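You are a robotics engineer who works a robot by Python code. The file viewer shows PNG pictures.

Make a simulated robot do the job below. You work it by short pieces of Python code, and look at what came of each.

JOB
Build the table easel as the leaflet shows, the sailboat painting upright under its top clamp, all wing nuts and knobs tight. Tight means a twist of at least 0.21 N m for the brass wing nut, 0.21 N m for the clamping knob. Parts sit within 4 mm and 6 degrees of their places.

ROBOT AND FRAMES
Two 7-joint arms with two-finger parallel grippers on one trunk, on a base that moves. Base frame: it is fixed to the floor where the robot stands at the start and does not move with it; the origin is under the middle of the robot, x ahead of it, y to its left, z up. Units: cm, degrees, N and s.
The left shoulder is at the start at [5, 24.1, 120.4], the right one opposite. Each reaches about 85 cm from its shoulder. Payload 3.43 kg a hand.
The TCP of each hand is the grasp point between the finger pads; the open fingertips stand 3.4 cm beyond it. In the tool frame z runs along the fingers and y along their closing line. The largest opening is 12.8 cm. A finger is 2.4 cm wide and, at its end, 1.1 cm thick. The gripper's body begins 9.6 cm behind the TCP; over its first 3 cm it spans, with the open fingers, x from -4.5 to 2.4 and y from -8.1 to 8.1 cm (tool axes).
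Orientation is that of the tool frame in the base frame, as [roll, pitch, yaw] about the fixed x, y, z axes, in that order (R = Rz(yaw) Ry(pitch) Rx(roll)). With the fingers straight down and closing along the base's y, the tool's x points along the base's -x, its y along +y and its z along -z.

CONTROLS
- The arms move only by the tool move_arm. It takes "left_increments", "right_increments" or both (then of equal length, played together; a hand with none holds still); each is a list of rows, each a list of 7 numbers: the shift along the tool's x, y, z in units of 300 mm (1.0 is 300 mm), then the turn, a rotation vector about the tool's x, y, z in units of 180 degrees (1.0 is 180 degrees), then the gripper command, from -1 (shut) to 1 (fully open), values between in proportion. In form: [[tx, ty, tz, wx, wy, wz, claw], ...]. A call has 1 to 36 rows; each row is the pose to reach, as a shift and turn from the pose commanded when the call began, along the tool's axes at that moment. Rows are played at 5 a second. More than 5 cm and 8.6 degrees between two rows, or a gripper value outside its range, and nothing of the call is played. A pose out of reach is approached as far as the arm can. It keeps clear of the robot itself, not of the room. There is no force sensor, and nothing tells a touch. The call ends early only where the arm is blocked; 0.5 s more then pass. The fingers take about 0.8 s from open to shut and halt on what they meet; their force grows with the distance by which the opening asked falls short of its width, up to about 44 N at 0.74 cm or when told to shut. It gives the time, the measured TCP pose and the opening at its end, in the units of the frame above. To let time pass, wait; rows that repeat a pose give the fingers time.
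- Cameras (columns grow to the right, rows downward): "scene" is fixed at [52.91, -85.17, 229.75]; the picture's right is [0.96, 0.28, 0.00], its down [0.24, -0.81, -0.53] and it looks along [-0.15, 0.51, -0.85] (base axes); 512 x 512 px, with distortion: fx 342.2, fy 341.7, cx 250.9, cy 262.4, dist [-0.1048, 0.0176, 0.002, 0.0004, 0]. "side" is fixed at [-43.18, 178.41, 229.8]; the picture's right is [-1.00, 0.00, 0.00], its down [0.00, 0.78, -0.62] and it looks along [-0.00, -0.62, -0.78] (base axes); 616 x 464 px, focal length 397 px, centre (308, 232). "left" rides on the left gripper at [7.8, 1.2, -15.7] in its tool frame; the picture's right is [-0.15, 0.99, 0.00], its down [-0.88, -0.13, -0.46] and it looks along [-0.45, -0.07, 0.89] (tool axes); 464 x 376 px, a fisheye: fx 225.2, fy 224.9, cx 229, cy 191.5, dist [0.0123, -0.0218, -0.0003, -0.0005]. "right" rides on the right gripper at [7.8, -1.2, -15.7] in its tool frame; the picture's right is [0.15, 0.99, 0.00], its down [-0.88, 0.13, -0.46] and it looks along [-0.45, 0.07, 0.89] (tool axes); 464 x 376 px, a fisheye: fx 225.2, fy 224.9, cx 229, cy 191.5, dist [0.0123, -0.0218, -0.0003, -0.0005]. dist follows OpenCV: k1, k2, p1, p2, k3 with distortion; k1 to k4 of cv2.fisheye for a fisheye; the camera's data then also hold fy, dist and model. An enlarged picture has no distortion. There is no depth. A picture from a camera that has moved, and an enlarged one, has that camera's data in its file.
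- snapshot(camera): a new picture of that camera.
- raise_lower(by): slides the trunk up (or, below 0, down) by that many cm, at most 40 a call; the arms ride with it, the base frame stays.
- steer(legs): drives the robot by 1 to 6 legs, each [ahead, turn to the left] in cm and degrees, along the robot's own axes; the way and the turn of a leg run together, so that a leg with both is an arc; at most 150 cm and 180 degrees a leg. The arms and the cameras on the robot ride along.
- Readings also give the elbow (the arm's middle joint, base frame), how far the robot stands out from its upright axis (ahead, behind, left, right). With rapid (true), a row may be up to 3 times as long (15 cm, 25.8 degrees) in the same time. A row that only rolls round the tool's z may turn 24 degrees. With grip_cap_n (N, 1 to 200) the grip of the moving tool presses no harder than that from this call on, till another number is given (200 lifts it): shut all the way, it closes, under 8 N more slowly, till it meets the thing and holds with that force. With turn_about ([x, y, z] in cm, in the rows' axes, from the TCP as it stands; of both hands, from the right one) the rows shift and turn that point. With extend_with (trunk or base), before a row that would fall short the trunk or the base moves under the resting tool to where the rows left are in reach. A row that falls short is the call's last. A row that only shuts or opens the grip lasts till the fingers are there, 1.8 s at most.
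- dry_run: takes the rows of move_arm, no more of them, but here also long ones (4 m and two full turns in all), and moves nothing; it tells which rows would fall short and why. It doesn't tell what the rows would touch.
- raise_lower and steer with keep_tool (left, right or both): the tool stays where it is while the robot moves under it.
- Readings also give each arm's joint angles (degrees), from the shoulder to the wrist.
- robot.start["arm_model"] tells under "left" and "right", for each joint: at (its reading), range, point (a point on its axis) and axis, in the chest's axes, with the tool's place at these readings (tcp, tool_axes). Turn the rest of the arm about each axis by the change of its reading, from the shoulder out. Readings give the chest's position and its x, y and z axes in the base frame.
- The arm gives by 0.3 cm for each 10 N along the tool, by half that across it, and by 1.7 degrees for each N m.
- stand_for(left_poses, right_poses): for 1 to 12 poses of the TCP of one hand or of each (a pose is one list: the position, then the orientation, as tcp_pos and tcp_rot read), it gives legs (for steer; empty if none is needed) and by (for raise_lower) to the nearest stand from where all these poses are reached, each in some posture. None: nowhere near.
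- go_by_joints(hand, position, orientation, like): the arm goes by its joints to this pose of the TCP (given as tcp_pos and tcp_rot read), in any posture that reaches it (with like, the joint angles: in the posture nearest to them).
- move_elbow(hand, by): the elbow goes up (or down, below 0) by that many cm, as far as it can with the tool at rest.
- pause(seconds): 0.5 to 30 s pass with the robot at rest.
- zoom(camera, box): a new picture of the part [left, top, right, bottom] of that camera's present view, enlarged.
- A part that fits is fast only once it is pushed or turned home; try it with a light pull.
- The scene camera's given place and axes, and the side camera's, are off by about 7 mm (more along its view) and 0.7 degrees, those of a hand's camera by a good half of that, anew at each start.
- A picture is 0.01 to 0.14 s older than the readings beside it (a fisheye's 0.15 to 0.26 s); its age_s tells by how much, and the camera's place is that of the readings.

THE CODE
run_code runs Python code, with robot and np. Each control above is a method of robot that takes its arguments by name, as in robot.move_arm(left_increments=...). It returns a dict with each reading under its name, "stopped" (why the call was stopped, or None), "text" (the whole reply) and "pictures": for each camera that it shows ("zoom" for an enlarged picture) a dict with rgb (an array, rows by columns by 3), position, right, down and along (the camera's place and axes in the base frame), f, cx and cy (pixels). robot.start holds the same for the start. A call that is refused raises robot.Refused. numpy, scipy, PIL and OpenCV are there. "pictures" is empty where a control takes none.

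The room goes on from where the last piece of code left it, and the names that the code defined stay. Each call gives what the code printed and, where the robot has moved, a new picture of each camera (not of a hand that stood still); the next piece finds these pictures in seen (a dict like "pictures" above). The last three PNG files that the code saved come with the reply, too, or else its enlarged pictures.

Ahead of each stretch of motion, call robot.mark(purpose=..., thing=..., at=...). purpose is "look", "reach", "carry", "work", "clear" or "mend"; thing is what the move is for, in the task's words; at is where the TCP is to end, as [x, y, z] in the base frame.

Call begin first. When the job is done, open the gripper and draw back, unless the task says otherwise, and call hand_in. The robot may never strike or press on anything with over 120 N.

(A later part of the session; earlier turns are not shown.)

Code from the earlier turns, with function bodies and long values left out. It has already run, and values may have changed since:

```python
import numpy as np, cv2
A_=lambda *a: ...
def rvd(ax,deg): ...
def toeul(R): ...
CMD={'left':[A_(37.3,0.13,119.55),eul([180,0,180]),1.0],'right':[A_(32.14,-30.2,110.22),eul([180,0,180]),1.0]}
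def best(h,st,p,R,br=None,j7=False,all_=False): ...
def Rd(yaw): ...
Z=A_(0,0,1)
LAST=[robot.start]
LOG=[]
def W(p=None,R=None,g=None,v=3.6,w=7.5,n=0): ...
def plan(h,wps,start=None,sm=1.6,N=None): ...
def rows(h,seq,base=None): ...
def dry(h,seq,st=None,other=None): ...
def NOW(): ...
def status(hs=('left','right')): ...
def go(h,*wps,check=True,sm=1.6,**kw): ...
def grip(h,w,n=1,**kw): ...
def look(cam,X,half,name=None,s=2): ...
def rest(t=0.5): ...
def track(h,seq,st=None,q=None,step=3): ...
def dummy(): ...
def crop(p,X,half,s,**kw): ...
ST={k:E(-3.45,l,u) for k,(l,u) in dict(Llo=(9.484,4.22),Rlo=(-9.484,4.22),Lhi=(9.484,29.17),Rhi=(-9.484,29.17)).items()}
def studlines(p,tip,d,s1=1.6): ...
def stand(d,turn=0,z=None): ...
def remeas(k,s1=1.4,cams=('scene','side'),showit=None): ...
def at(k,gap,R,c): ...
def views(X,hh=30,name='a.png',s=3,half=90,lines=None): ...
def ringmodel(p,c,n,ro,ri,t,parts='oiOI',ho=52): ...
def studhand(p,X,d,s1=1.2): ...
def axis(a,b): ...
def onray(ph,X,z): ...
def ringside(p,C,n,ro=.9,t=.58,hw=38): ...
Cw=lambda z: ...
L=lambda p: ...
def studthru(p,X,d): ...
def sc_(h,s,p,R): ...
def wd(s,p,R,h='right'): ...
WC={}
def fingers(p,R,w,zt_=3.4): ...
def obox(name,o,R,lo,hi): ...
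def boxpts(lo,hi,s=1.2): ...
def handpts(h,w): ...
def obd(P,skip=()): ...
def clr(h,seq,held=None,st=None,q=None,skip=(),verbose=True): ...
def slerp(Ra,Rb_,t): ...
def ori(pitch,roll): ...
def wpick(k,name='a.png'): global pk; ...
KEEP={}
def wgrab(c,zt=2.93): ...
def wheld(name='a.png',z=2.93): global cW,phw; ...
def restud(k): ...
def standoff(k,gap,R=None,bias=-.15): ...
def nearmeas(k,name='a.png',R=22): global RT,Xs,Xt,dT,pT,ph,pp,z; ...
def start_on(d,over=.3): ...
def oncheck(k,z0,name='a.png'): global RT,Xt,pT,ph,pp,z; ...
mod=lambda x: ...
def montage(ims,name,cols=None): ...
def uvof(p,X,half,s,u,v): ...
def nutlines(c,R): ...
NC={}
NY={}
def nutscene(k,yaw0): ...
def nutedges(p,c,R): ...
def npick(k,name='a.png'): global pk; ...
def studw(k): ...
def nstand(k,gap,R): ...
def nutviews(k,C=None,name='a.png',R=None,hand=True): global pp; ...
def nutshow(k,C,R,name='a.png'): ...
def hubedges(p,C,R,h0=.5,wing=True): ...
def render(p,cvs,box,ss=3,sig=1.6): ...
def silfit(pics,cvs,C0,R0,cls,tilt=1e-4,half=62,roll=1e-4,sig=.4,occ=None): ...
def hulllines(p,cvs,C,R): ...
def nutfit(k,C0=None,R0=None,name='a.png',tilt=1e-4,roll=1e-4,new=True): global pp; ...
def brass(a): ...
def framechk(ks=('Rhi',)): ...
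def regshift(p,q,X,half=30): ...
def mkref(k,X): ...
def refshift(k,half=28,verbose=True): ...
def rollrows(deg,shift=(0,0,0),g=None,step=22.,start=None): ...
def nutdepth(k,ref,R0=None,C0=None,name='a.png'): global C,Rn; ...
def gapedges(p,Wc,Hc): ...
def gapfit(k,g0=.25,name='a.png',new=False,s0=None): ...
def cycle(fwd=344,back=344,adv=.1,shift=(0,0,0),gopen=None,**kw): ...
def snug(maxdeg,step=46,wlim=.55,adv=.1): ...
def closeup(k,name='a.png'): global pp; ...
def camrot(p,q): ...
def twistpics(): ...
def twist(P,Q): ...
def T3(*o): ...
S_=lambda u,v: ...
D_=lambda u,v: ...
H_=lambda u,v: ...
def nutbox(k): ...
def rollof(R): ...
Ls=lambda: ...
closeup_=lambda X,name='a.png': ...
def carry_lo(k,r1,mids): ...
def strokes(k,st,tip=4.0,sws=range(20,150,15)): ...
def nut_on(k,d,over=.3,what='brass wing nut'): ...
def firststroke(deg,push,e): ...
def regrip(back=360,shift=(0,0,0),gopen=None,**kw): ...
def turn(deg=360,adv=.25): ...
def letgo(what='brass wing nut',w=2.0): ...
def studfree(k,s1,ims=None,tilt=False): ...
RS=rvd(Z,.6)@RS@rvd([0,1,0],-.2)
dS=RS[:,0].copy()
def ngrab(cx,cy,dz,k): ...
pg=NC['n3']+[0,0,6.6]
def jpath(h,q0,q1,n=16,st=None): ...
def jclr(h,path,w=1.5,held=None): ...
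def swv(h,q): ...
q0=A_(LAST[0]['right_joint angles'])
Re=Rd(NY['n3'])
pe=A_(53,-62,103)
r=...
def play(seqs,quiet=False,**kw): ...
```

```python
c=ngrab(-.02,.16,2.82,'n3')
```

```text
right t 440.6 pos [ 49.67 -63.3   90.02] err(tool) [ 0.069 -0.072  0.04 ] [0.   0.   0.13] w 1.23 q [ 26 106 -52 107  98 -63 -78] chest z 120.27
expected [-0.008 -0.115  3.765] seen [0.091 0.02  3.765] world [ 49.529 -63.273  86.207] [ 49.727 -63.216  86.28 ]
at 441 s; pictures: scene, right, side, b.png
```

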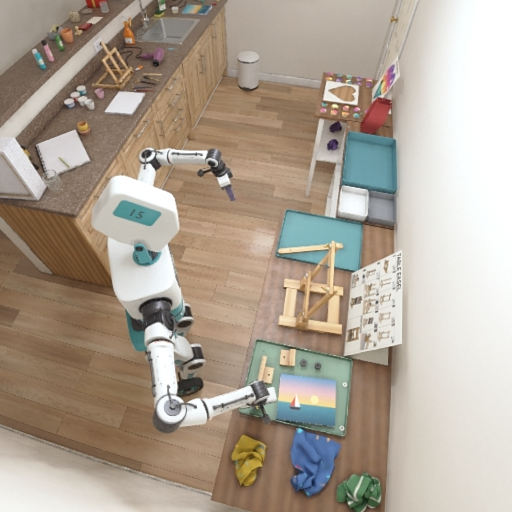

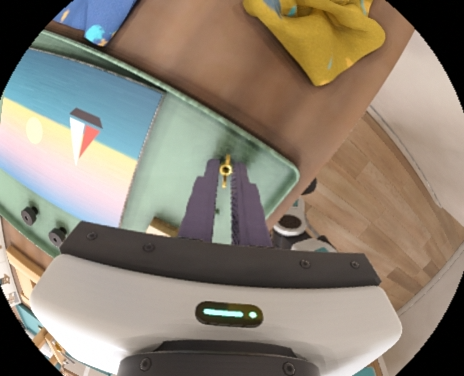

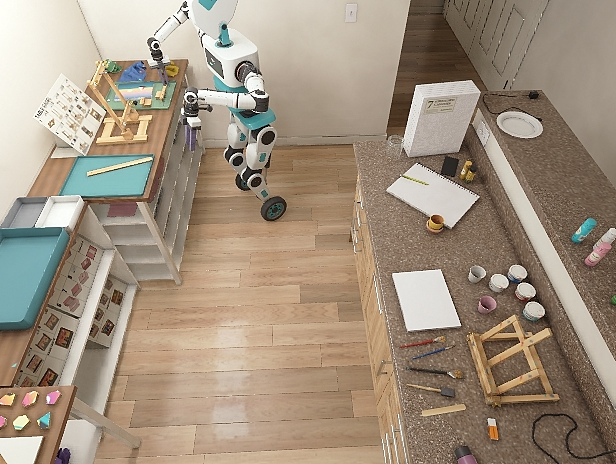

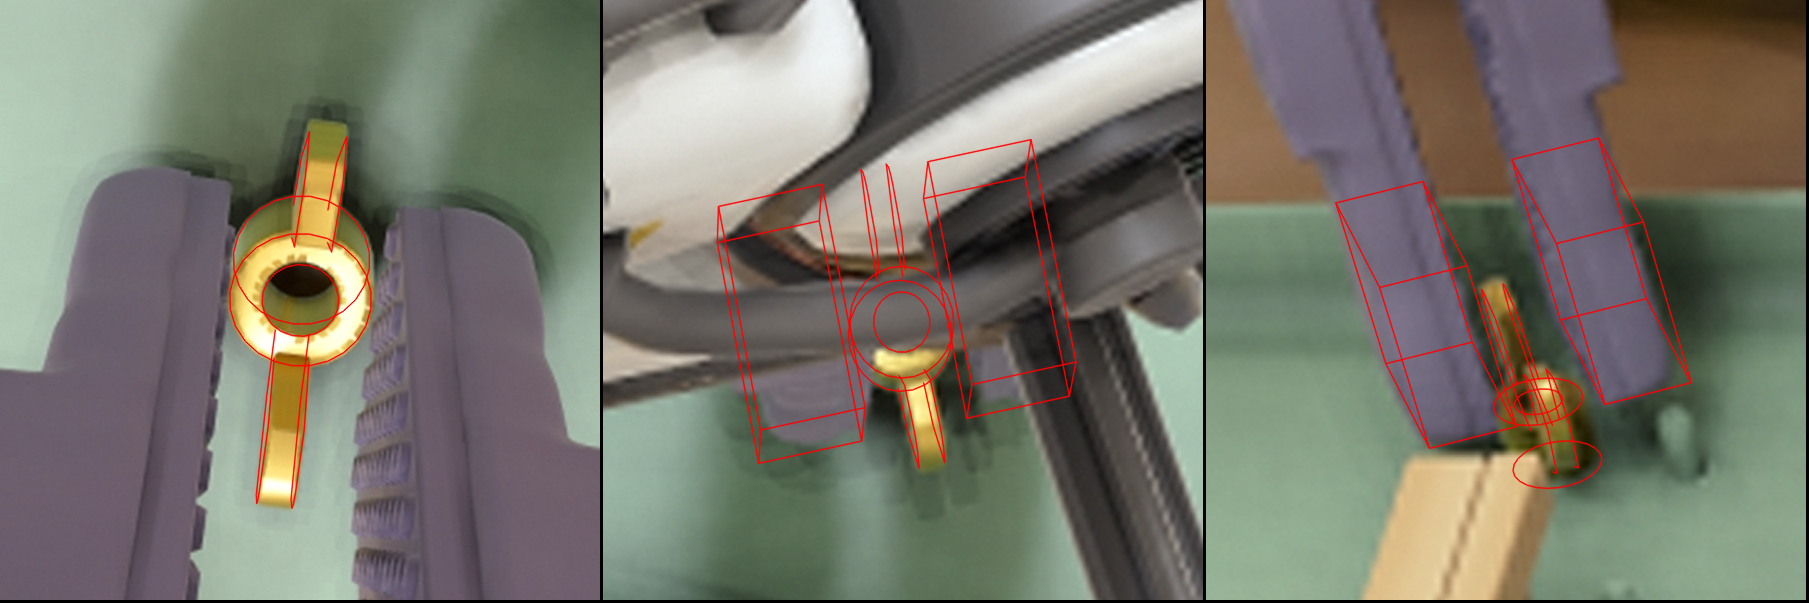

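```python
grip('right',0,grip_cap_n=18); rest()
cN=npick('n3','b.png')
print(cN)
pics=studw('Llo')
montage([crop(p,ST['Llo']+dS*.5,60,5,lines=studlines(p,ST['Llo'],dS,.9)) for p in pics],'a.png')
p0,R0,_=CMD['right']
for roll in (-200,-230,-255):
    R1,p1,wps=carry_lo('Llo',roll,[((50,-47,98),.03,-112+(roll+112)*.3),((50,-33,100),.12,-112+(roll+112)*.55),((46.5,-19,100.5),.5,-112+(roll+112)*.8)])
    seq=plan('right',wps); tr,o=clr('right',seq,verbose=False)
    st=[(p1,R1@rvd(Z,a),-1) for a in range(20,361,20)]
    t2=track('right',st,q=tr[-1,:7])
    print(roll,len(seq),dry('right',seq),np.round(tr[-1]),'err',tr[:,7].max().round(1),'stroke end',np.round(t2[-1]),t2[:,7].max().round(1))
    print({k:min([(round(r_[k][0],1),r_[k][1],i) for i,r_ in enumerate(o)][3:-3]) for k in o[0]})
```

```text
right t 442.4 pos [ 49.68 -63.29  90.03] err(tool) [ 0.065 -0.085  0.03 ] [0.1  0.   0.13] w 0.24 q [ 26 106 -52 107  98 -63 -78] chest z 120.27
expected [-0.01  -0.122  3.765] seen [ 0.371 -0.005  3.765] world [ 49.68  -63.512  86.206] [ 49.727 -63.216  86.28 ]
[ 0.371 -0.005  3.765]
Llo moved [ 0.044 -0.03   0.001]
-200 24 every row is in reach [  74.    6. -101.   80.    3. -102.  -92.    0.] err 0.1 stroke end [ 21. -22. -16.  80. -81. -60. 171.  19.] 19.2
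{'fing': (np.float64(3.4), 'ledge', 3), 'body': (np.float64(9.5), 'table', 20), 'cam': (np.float64(7.0), 'nutRhi', 11), 'arm': (np.float64(12.8), 'nutRhi', 10)}
-230 25 every row is in reach [  76.    5. -103.   80.    5. -102. -120.    0.] err 0.1 stroke end [ 21. -22. -20.  80. -78. -61. 171.   8.] 8.1
{'fing': (np.float64(3.4), 'ledge', 3), 'body': (np.float64(7.0), 'table', 21), 'cam': (np.float64(6.5), 'nutRhi', 10), 'arm': (np.float64(12.7), 'nutRhi', 10)}
-255 27 every row is in reach [  78.    5. -105.   80.    8. -102. -143.    0.] err 0.0 stroke end [ 28. -14. -35.  80. -64. -74. 169.   0.] 0.0
{'fing': (np.float64(3.2), 'ledge', 3), 'body': (np.float64(6.6), 'table', 23), 'cam': (np.float64(6.2), 'nutRhi', 11), 'arm': (np.float64(12.7), 'nutRhi', 11)}
at 443 s; pictures: scene, right, side, b.png, a.png
```

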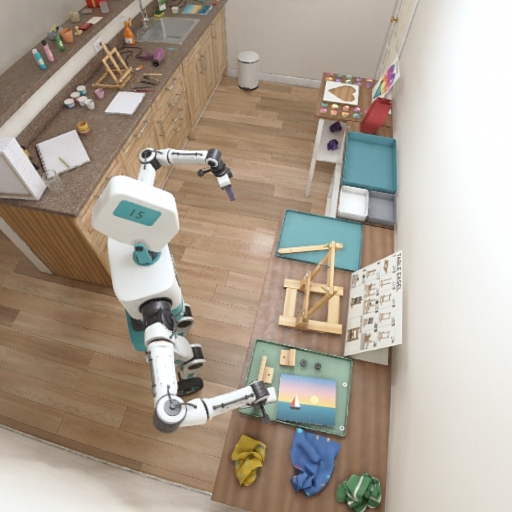

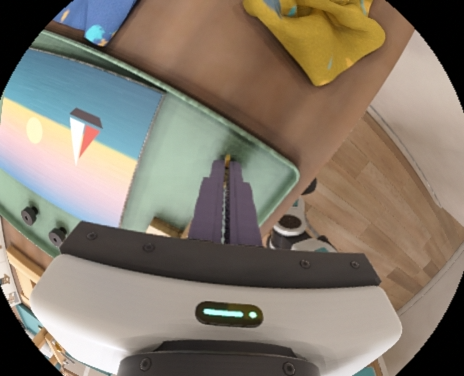

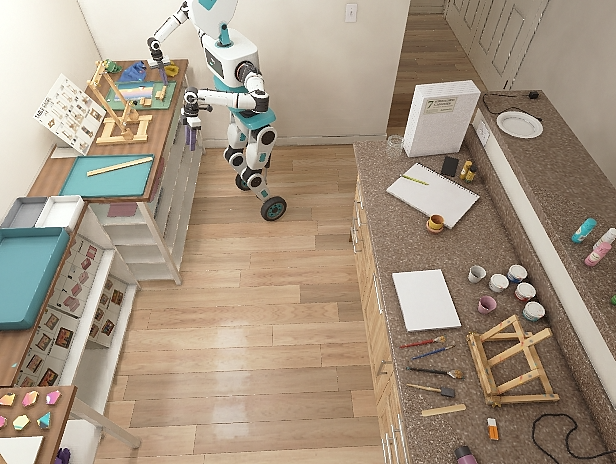

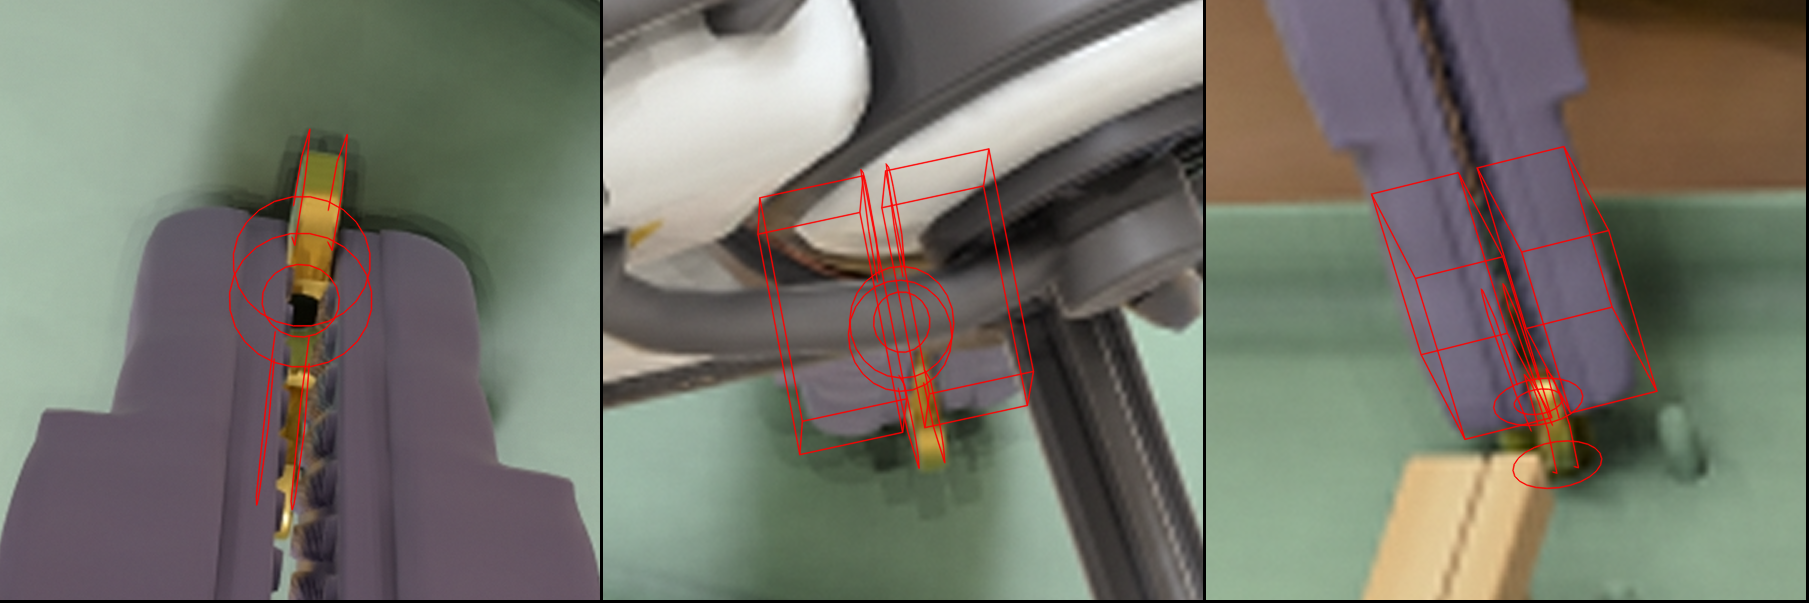

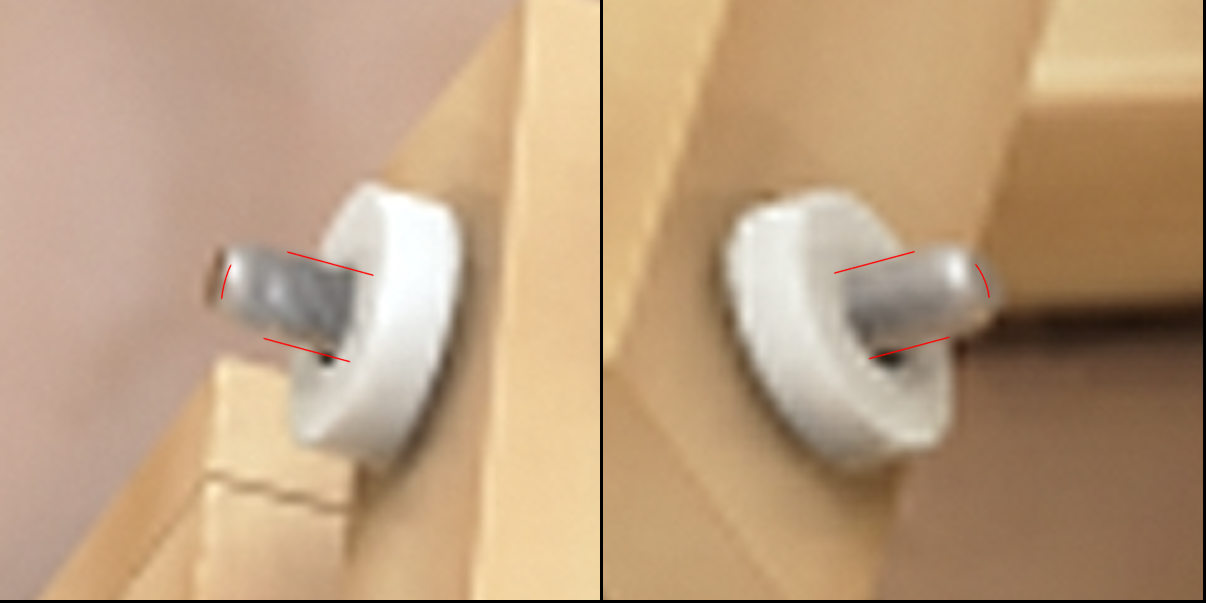

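```python
cN=A_(.09,0,3.765)
ST['Llo']=ST['Llo']-dS*.05
roll=-272
R1,p1,wps=carry_lo('Llo',roll,[((48.5,-48,98.5),.03,-112+(roll+112)*.25),((47.5,-34,100),.12,-112+(roll+112)*.5),((45.5,-20,100.5),.5,-112+(roll+112)*.77)])
seq=plan('right',wps); print(dry('right',seq)); tr,o=clr('right',seq)
st=[(p1,R1@rvd(Z,a),-1) for a in range(20,361,20)]
_=clr('right',st,q=tr[-1,:7],skip=('stLlo','raillo'))
```

```text
every row is in reach
0 [ 49.6 -63.3  90.9] [ 27 107 -51 107  98 -64 -78] m 37 e0.0 fing 2.2 table;
1 [ 49.6 -63.2  93. ] [ 28 108 -49 108 100 -67 -79] m 36 e0.0 fing 3.6 ledge;
2 [ 49.5 -61.8  94.7] [ 29 108 -46 109 100 -70 -80] m 34 e0.0 fing 3.3 ledge;
3 [ 49.3 -58.9  95.7] [ 29 105 -41 112  98 -74 -82] m 32 e0.0 fing 3.5 ledge;
4 [ 49.  -55.8  96.5] [ 28  99 -35 114  94 -80 -84] m 30 e0.0 fing 4.3 ledge;
5 [ 48.8 -52.7  97.3] [ 29  92 -28 115  90 -89 -86] m 26 e0.0 fing 5.1 ledge;
6 [ 48.6 -49.5  98.1] [ 32  81 -24 116  85 -99 -90] m 16 e0.0 fing 5.8 ledge;
7 [ 48.4 -46.6  98.6] [  37   73  -25  116   80 -106  -94] m 8 e0.0 
8 [ 48.2 -43.7  99. ] [  42   66  -28  116   76 -111  -98] m 4 e0.0 
9 [ 48.  -40.9  99.3] [  47   61  -32  116   73 -114 -103] m 1 e0.0 
10 [ 47.8 -38.   99.6] [  52   57  -37  115   71 -114 -107] m 1 e0.1 
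11 [ 47.6 -35.2  99.9] [  57   53  -42  115   69 -114 -112] m 1 e0.1 
12 [ 47.3 -32.7 100. ] [  60   49  -48  114   66 -114 -116] m 1 e0.1 
13 [ 47.  -30.5 100.1] [  64   46  -53  115   62 -114 -119] m 1 e0.1 
14 [ 46.7 -28.2 100.2] [  67   42  -59  116   58 -114 -122] m 1 e0.1 
15 [ 46.4 -26.  100.3] [  69   39  -63  116   53 -114 -125] m 1 e0.0 
16 [ 46.  -23.8 100.4] [  71   35  -68  115   49 -114 -129] m 1 e0.0 
17 [ 45.7 -21.6 100.4] [  73   32  -72  115   44 -113 -133] m 2 e0.0 
18 [ 45.7 -19.3 100.4] [  75   28  -77  113   39 -112 -136] m 2 e0.0 fing 5.9 stClo;
19 [ 46.  -17.  100.2] [  76   24  -83  109   33 -112 -138] m 2 e0.0 fing 4.7 stClo;
20 [ 46.4 -14.7  99.9] [  78   19  -89  105   27 -112 -140] m 2 e0.0 fing 4.3 stClo;
21 [ 46.8 -12.3  99.6] [  79   14  -95   99   21 -111 -142] m 3 e0.0 fing 4.2 stClo;
22 [ 47.2 -10.   99.4] [  79    9 -100   93   16 -110 -144] m 5 e0.0 fing 5.4 stClo;
23 [47.7 -7.9 99.1] [  79    5 -105   87   13 -108 -146] m 6 e0.0 fing 5.3 stLlo;
24 [48.5 -7.  98.8] [  80    3 -108   84   12 -106 -149] m 9 e0.0 fing 4.4 stLlo;
25 [49.7 -6.9 98.6] [  81    3 -109   82   12 -104 -152] m 11 e0.0 fing 3.2 stLlo;
26 [50.7 -6.8 98.4] [  81    4 -110   80   13 -102 -155] m 13 e0.0 fing 2.2 stLlo;
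27 [51.1 -6.7 98.3] [  81    4 -110   80   13 -101 -156] m 14 e0.0 fing 1.8 stLlo;
0 [51.1 -6.7 98.3] [  78    5 -106   80    8 -102 -140] m 13 e0.0 fing 3.6 sockL;
1 [51.1 -6.7 98.3] [  74    6 -101   80    3 -102 -124] m 13 e0.0 fing 3.6 sockL;
2 [51.1 -6.7 98.3] [  71    6  -96   80   -2 -102 -107] m 12 e0.0 fing 3.8 sockL;
3 [51.1 -6.7 98.3] [  67    6  -92   80   -7 -102  -91] m 13 e0.0 fing 4.1 sockL;
4 [51.1 -6.7 98.3] [  64    6  -87   80  -12 -101  -75] m 13 e0.0 fing 4.2 sockL;
5 [51.1 -6.7 98.3] [  60    6  -82   80  -17 -100  -58] m 14 e0.0 fing 3.8 sockL;
6 [51.1 -6.7 98.3] [ 57   5 -78  80 -21 -99 -42] m 15 e0.0 fing 3.6 sockL;
7 [51.1 -6.7 98.3] [ 53   4 -73  80 -26 -98 -25] m 17 e0.0 fing 3.6 sockL;
8 [51.1 -6.7 98.3] [ 50   3 -69  80 -30 -96  -8] m 18 e0.0 fing 3.8 sockL;
9 [51.1 -6.7 98.3] [ 47   2 -64  80 -35 -94   9] m 20 e0.0 fing 3.6 sockL;
10 [51.1 -6.7 98.3] [ 44   1 -60  80 -39 -92  26] m 22 e0.0 fing 3.6 sockL;
11 [51.1 -6.7 98.3] [ 42  -1 -57  80 -43 -90  44] m 21 e0.0 fing 3.8 sockL;
12 [51.1 -6.7 98.3] [ 39  -3 -53  80 -46 -88  62] m 20 e0.0 fing 4.1 sockL;
13 [51.1 -6.7 98.3] [ 37  -5 -49  80 -50 -86  80] m 18 e0.0 fing 4.2 sockL;
14 [51.1 -6.7 98.3] [ 35  -7 -46  80 -53 -83  98] m 16 e0.0 fing 3.8 sockL;
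15 [51.1 -6.7 98.3] [ 33  -8 -43  80 -56 -81 116] m 14 e0.0 fing 3.6 sockL;
16 [51.1 -6.7 98.3] [ 31 -10 -40  80 -59 -79 135] m 12 e0.0 fing 3.6 sockL;
17 [51.1 -6.7 98.3] [ 30 -12 -38  80 -61 -77 153] m 10 e0.0 fing 3.8 sockL;
at 443 s; pictures: scene, side
```

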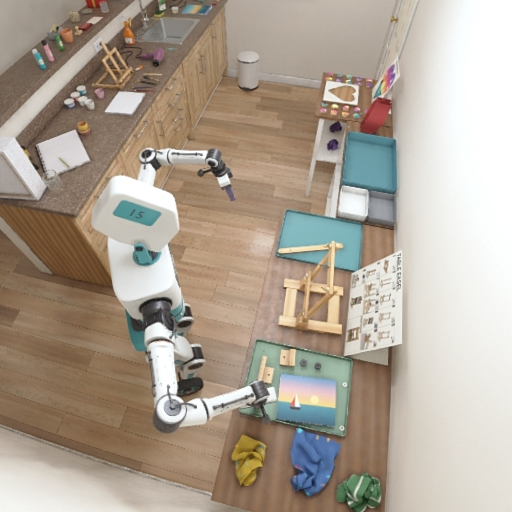

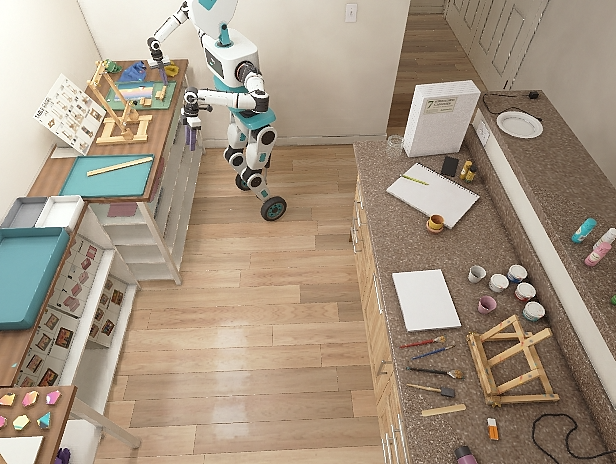

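```python
mkref('Llow',ST['Llo']+RS@A_(1.5,1.6,1.2))
robot.mark(purpose='carry',thing='brass wing nut',at=[float(v) for v in p1])
play({'right':seq}); rest()
C,Rn,d,D=nutfit('Llo'); print(d,D)
```

```text
right t 449.0 pos [51.15 -6.88 98.27] err(tool) [-0.161  0.012  0.061] [-0.21  0.1   0.13] w 0.26 q [  88    0 -120   79   23  -98 -148] chest z 120.66
x [ 0.009  0.025 -0.005] [ 0. -0.  0.] stud - bore mouth: tool [ 0.077 -0.035  0.481] (n,l,u) [ 0.481  0.075 -0.037]
[ 0.077 -0.035  0.481] [({'position': array([ 52.91, -85.17, 229.75]), 'right': array([0.959, 0.284, 0.   ]), 'down': array([ 0.24 , -0.813, -0.53 ]), 'along': array([-0.15 ,  0.509, -0.848]), 'f': 4615.7, 'cx': -462.8, 'cy': 85.0, 'age_s': 0.058, 'rgb': array([[[120, 168, 174],
        [121, 168, 174],
        [121, 167, 173],
        ...,
        [142, 200, 205],
        [141, 199, 203],
        [143, 200, 205]],

       [[118, 166, 172],
        [119, 166, 172],
        [120, 167, 172],
        ...,
        [140, 198, 203],
        [142, 200, 204],
        [142, 200, 204]],

       [[116, 164, 169],
        [116, 164, 169],
        [116, 163, 169],
        ...,
        [140, 200, 204],
        [141, 201, 205],
        [141, 200, 204]],

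       ...,

       [[133, 115, 105],
        [131, 113, 105],
        [131, 112, 105],
        ...,
        [152, 112,  68],
        [151, 111,  68],
        [152, 111,  68]],

       [[132, 115, 105],
        [131, 113, 105],
        [130, 111, 103],
        ...,
        [151, 111,  67],
        [149, 109,  66],
        [147, 108,  65]],

       [[131, 114, 104],
        [132, 114, 105],
        [130, 111, 104],
        ...,
        [150, 110,  67],
        [148, 108,  66],
        [146, 107,  64]]], shape=(512, 512, 3), dtype=uint8), 'cam': 'scene', 'cmd': {'left': [array([ 12.78,  23.32, 107.91]), array([[-0.82 , -0.53 ,  0.217],
       [-0.51 ,  0.848,  0.141],
       [-0.259,  0.005, -0.966]]), -0.34375], 'right': [array([51.071, -6.726, 98.266]), array([[-0.107,  0.215,  0.971],
       [ 0.994,  0.057,  0.097],
       [-0.034,  0.975, -0.22 ]]), -1.0]}, '_R': array([[ 0.959,  0.24 , -0.15 ],
       [ 0.284, -0.813,  0.509],
       [ 0.   , -0.531, -0.848]]), '_k': ('scene', np.float64(52.91), np.float64(-85.17), np.float64(229.75), np.float64(-0.1504), np.float64(0.5088), np.float64(-0.8477))}, array([164, 185, 288, 309]), array([[0., 0., 0., ..., 0., 0., 0.],
       [0., 0., 0., ..., 0., 0., 0.],
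       [0., 0., 0., ..., 0., 0., 0.],
       ...,
       [0., 0., 0., ..., 0., 0., 0.],
       [0., 0., 0., ..., 0., 0., 0.],
       [0., 0., 0., ..., 0., 0., 0.]], shape=(124, 124), dtype=float32), array([[False, False, False, ...,  True,  True,  True],
       [False, False, False, ...,  True,  True,  True],
       [False, False, False, ...,  True,  True,  True],
       ...,
       [ True,  True,  True, ...,  True,  True,  True],
       [ True,  True,  True, ...,  True,  True,  True],
       [ True,  True,  True, ...,  True,  True,  True]], shape=(124, 124))), ({'position': array([-43.18, 178.41, 229.8 ]), 'right': array([-1.   ,  0.003,  0.   ]), 'down': array([ 0.002,  0.782, -0.623]), 'along': array([-0.002, -0.623, -0.782]), 'f': 6348.9, 'cx': 3220.0, 'cy': 1976.0, 'age_s': 0.046, 'rgb': array([[[200, 159, 111],
        [199, 158, 109],
        [199, 159, 108],
        ...,
        [132, 128, 123],
        [133, 129, 124],
        [133, 129, 124]],

       [[200, 158, 110],
        [199, 158, 109],
        [199, 158, 108],
        ...,
        [131, 126, 122],
        [132, 128, 124],
        [132, 128, 123]],

       [[199, 158, 109],
        [199, 158, 109],
        [198, 156, 108],
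        ...,
        [132, 127, 123],
        [133, 128, 125],
        [132, 128, 124]],

       ...,

       [[229, 204, 156],
        [229, 204, 157],
        [227, 202, 156],
        ...,
        [215, 176, 125],
        [216, 178, 127],
        [215, 177, 127]],

       [[228, 204, 156],
        [228, 203, 156],
        [227, 202, 154],
        ...,
        [214, 176, 125],
        [215, 177, 127],
        [215, 177, 127]],

       [[227, 205, 156],
        [227, 204, 155],
        [228, 204, 156],
        ...,
        [216, 178, 127],
        [215, 176, 126],
        [215, 177, 128]]], shape=(464, 616, 3), dtype=uint8), 'cam': 'side', 'cmd': {'left': [array([ 12.78,  23.32, 107.91]), array([[-0.82 , -0.53 ,  0.217],
       [-0.51 ,  0.848,  0.141],
       [-0.259,  0.005, -0.966]]), -0.34375], 'right': [array([51.071, -6.726, 98.266]), array([[-0.107,  0.215,  0.971],
       [ 0.994,  0.057,  0.097],
       [-0.034,  0.975, -0.22 ]]), -1.0]}, '_R': array([[-1.   ,  0.002, -0.002],
       [ 0.003,  0.782, -0.623],
       [-0.   , -0.623, -0.782]]), '_k': ('side', np.float64(-43.18), np.float64(178.41), np.float64(229.8), np.float64(-0.0019), np.float64(-0.6232), np.float64(-0.782))}, array([280, 167, 404, 291]), array([[0., 0., 0., ..., 0., 0., 0.],
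       [0., 0., 0., ..., 0., 0., 0.],
       [0., 0., 0., ..., 0., 0., 0.],
       ...,
       [0., 0., 0., ..., 0., 0., 0.],
       [0., 0., 0., ..., 0., 0., 0.],
       [0., 0., 0., ..., 0., 0., 0.]], shape=(124, 124), dtype=float32), array([[ True,  True,  True, ..., False, False, False],
       [ True,  True,  True, ..., False, False, False],
       [ True,  True,  True, ..., False, False, False],
       ...,
       [ True,  True,  True, ...,  True,  True,  True],
       [ True,  True,  True, ...,  True,  True,  True],
       [ True,  True,  True, ...,  True,  True,  True]], shape=(124, 124)))]
at 449 s; pictures: scene, right, side, a.png
```

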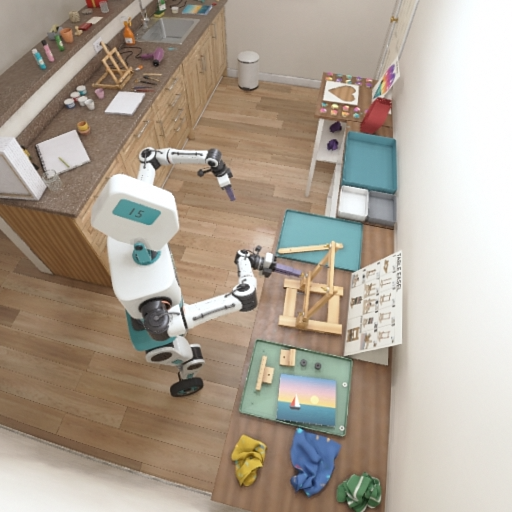

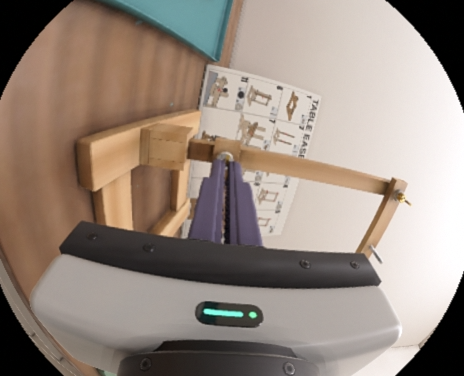

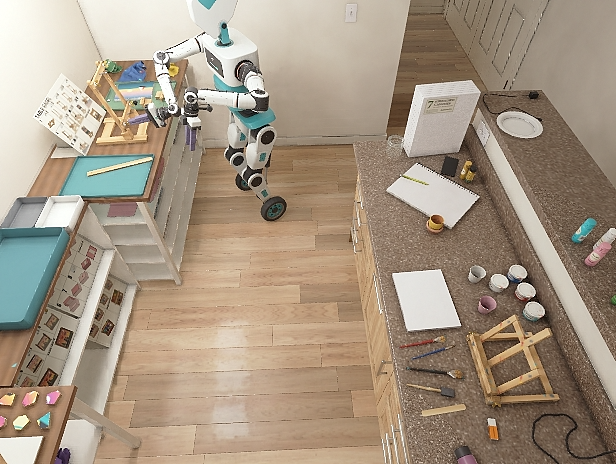

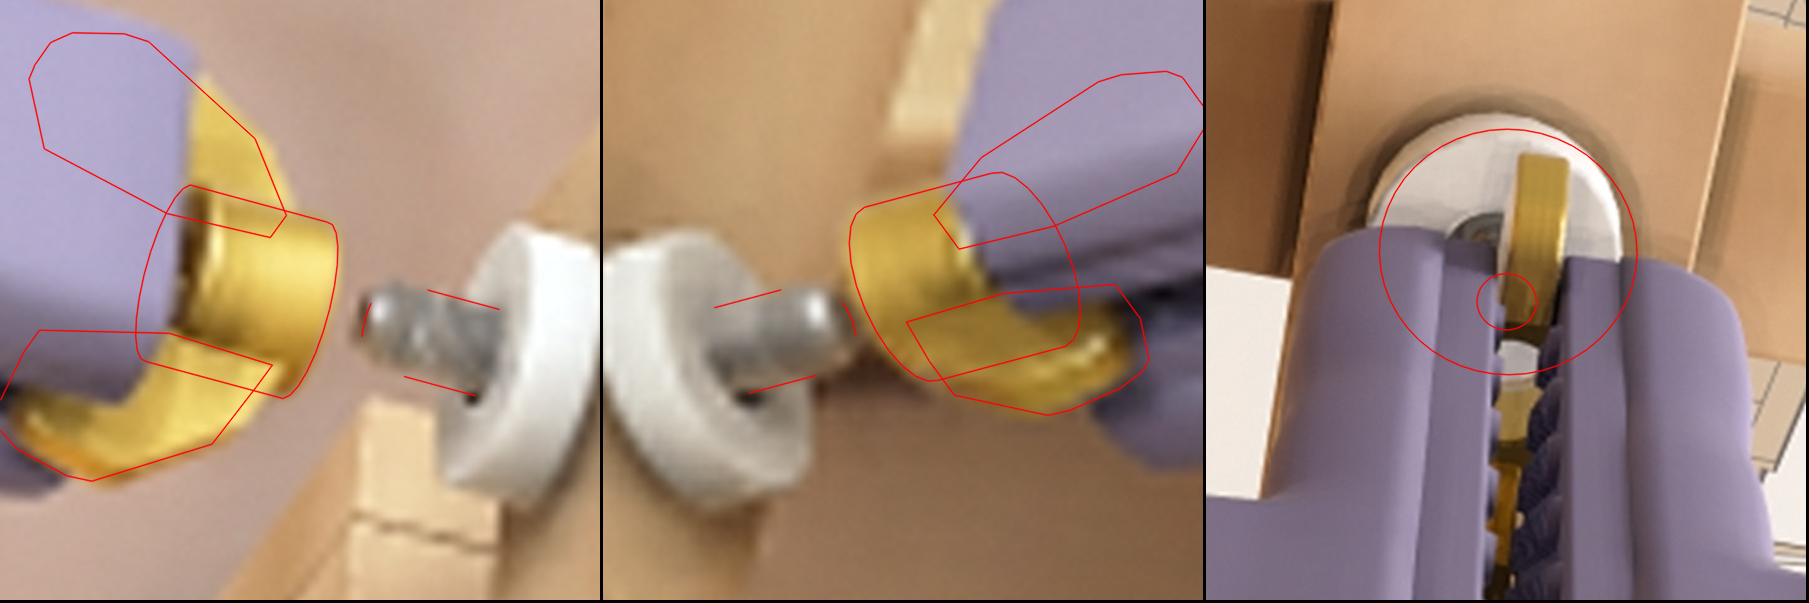

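```python
d0=d.copy(); d0[0]-=.03
nut_on('Llo',d0,.3)
C,Rn,d,D=nutfit('Llo'); s=refshift('Llow')
```

```text
right t 451.1 pos [51.82 -6.77 97.88] err(tool) [-0.157 -0.183  0.026] [-0.21 -0.    0.15] w 0.26 q [  87    0 -120   78   23  -97 -148] chest z 120.66
x [-0.017  0.066 -0.095] [ 0. -0.  0.] stud - bore mouth: tool [ 0.056  0.044 -0.205] (n,l,u) [-0.205  0.057  0.042]
Llow shift (n,l,u) [0.003 0.004 0.001] [0.97, 0.99] 0.0
at 452 s; pictures: scene, right, side, a.png
```

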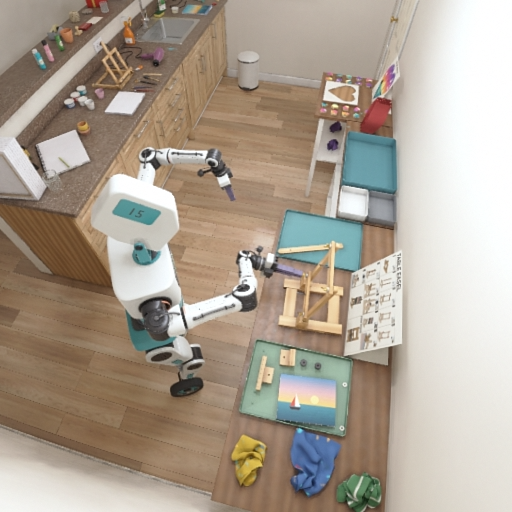

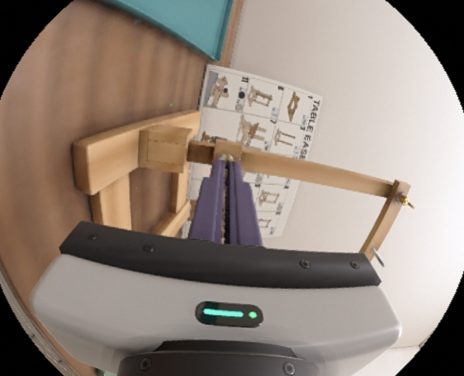

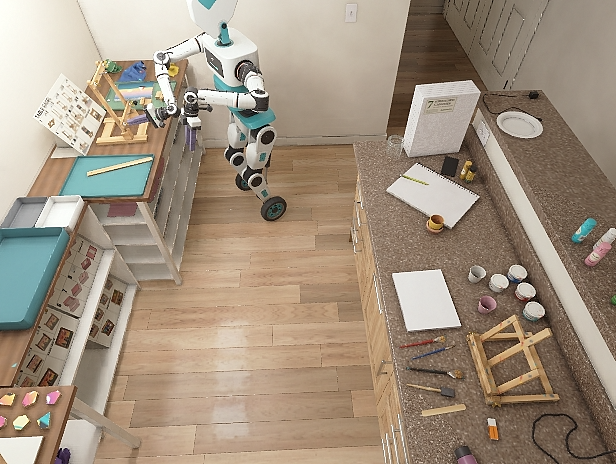

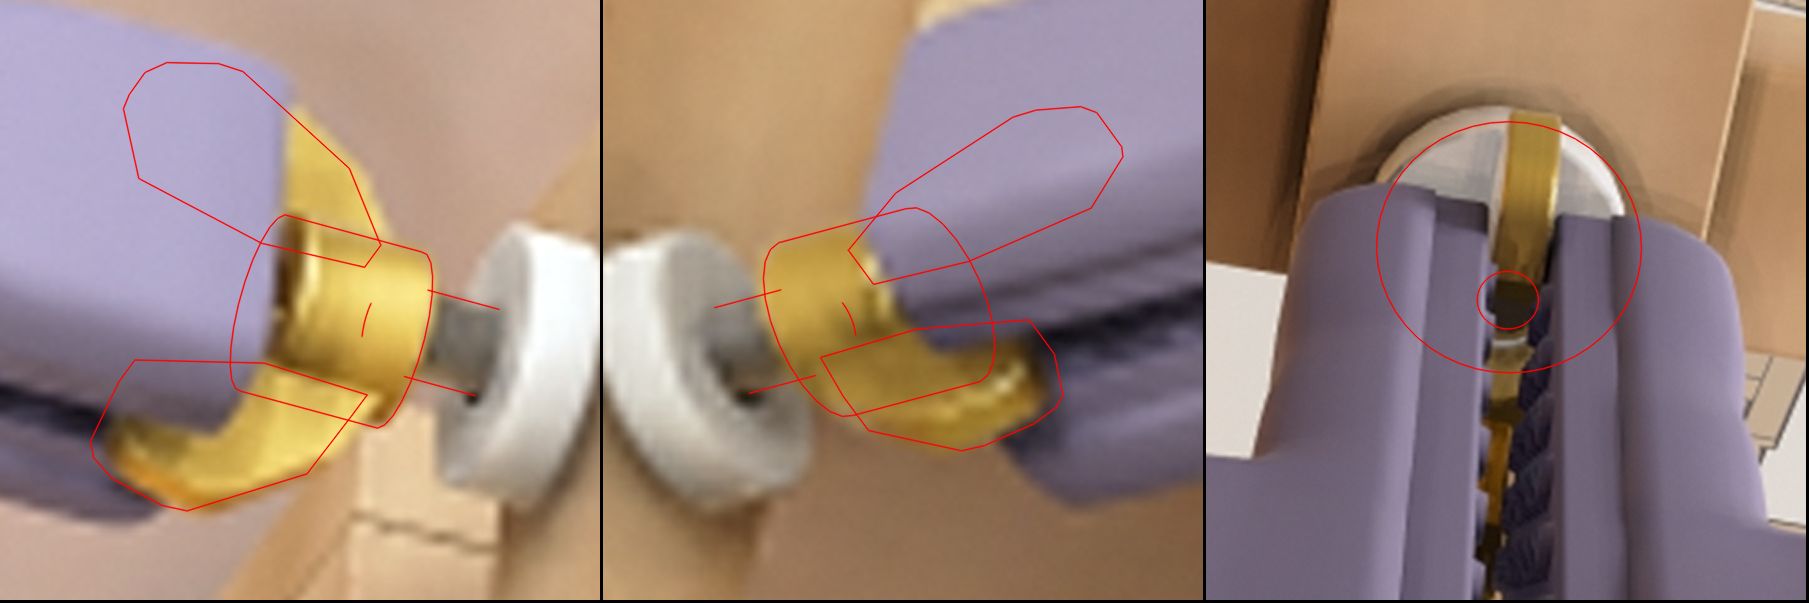

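```python
play({'right':firststroke(360,.40,cN)}); rest()
C,Rn,d,D=nutfit('Llo'); s=refshift('Llow')
x=gapfit('Llo',.25,name='b.png',new=True,s0=s)
```

```text
right t 455.5 pos [52.25 -6.67 98.04] err(tool) [-0.109  0.071 -0.082] [-0.   -0.1   0.18] w 0.26 q [ 34  -8 -43  77 -55 -80 158] chest z 120.7
x [-0.005 -0.014 -0.076] [0. 0. 0.] stud - bore mouth: tool [ 0.013  0.013 -0.664] (n,l,u) [-0.664  0.013  0.013]
Llow shift (n,l,u) [0.036 0.    0.01 ] [0.95, 0.96] 0.4
washer [-0.122 -0.002 -0.033] gap 0.163
at 456 s; pictures: scene, right, side, a.png, b.png
```

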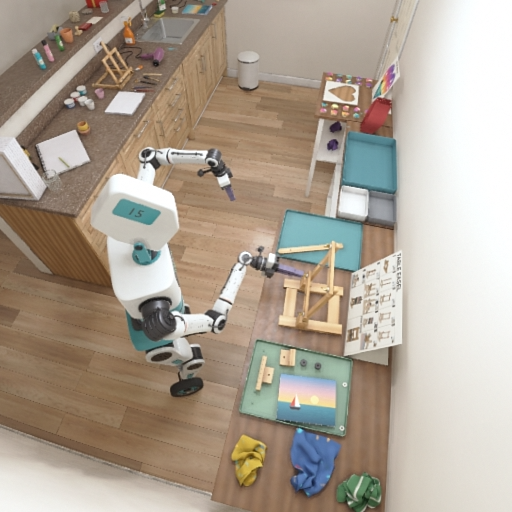

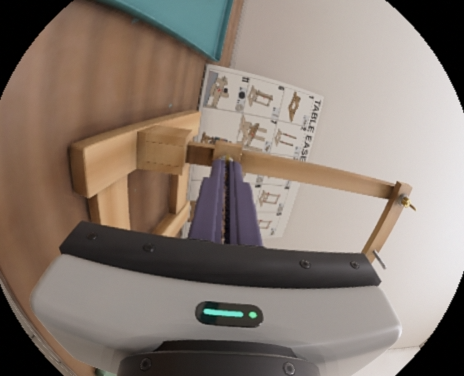

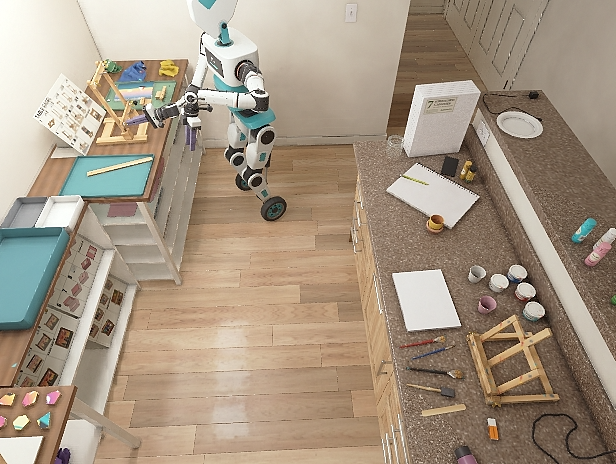

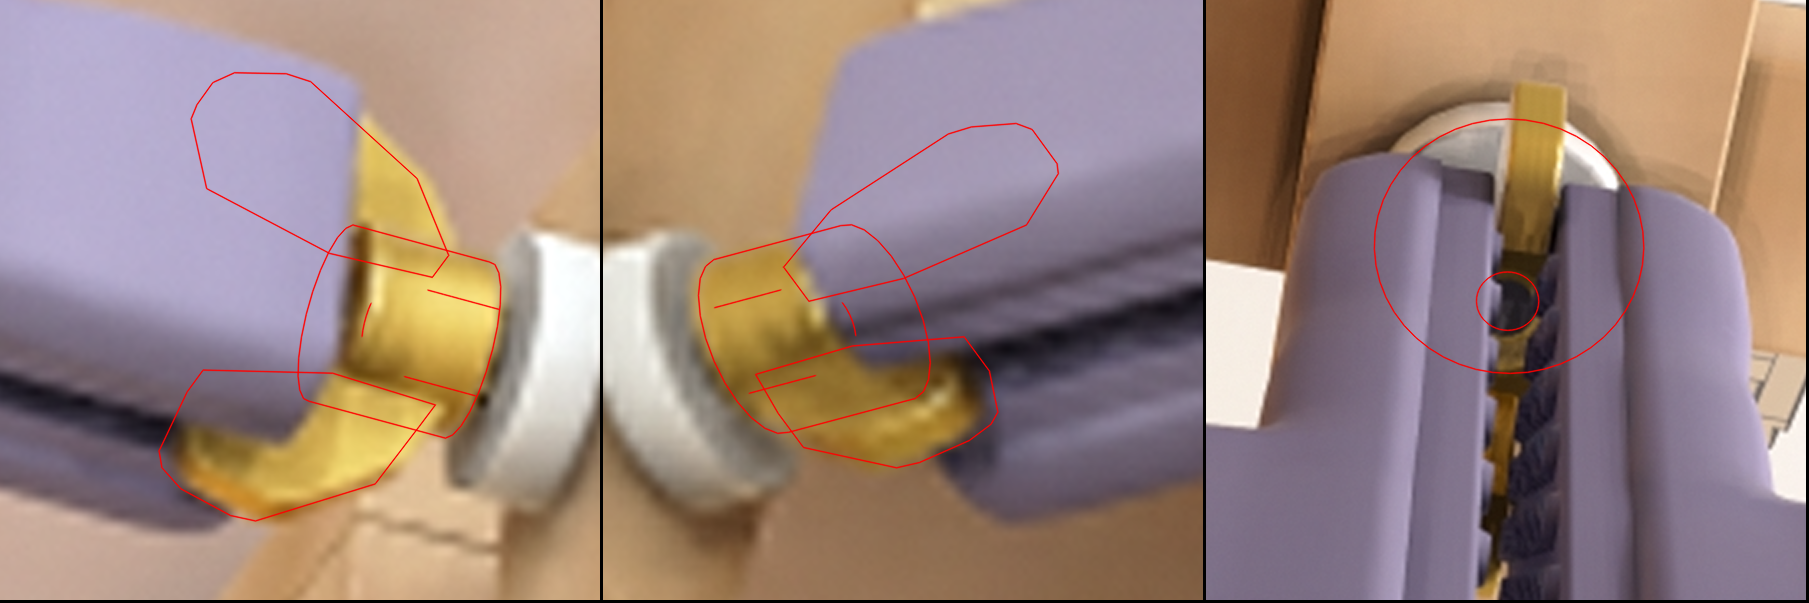

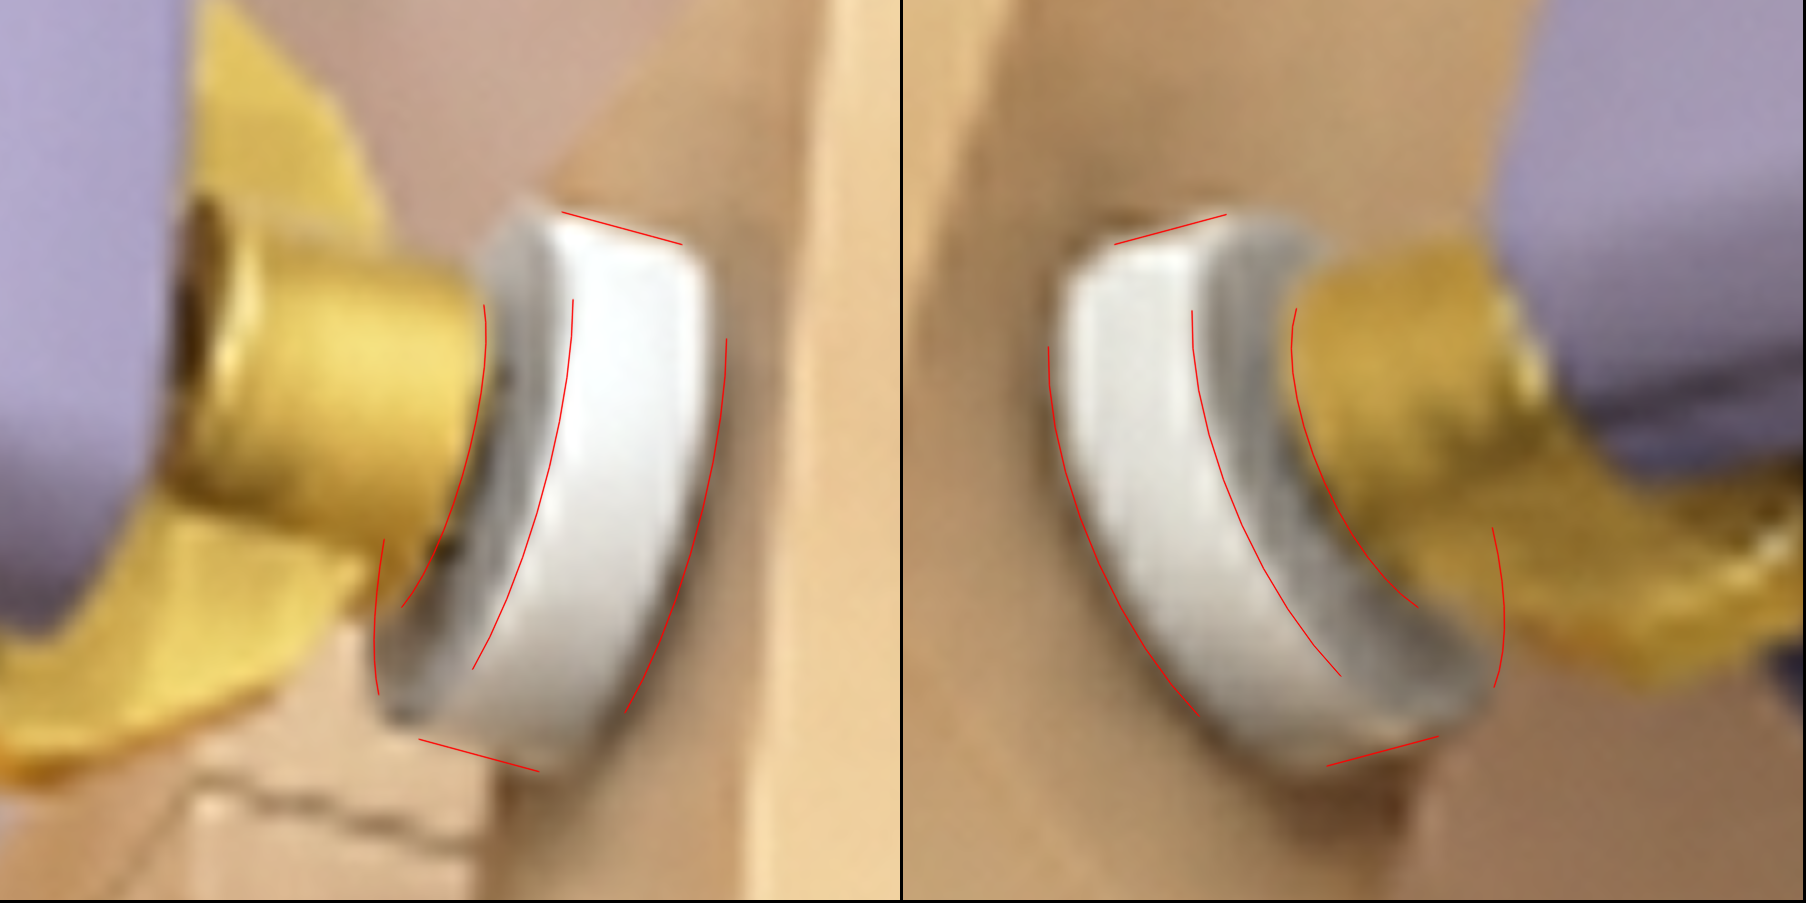

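```python
R_=CMD['right'][1]
w=regrip(shift=R_@A_(.05,0,0))
if w<.45:
    turn(360,adv=.09); rest()
cN=A_(0,0,3.7)
C,Rn,d,D=nutfit('Llo'); s=refshift('Llow')
x=gapfit('Llo',.1,name='b.png',new=True,s0=s)
```

```text
right t 462.5 pos [52.23 -6.54 98.06] err(tool) [-0.029  0.093 -0.093] [0.09 0.07 0.04] w 0.25 q [  87    1 -120   77   22  -96 -150] chest z 120.54
right t 466.1 pos [52.44 -6.5  97.89] err(tool) [-0.005 -0.025  0.062] [-0.11 -0.02  0.06] w 0.25 q [ 34  -8 -42  77 -56 -79 158] chest z 120.64
x [-0.019  0.02  -0.099] [ 0. -0. -0.] stud - bore mouth: tool [ 0.015  0.027 -0.738] (n,l,u) [-0.738  0.016  0.027]
Llow shift (n,l,u) [ 0.021 -0.005  0.   ] [0.95, 0.97] 0.4
washer [-0.157  0.008 -0.026] gap -0.127
at 467 s; pictures: scene, side, a.png, b.png
```

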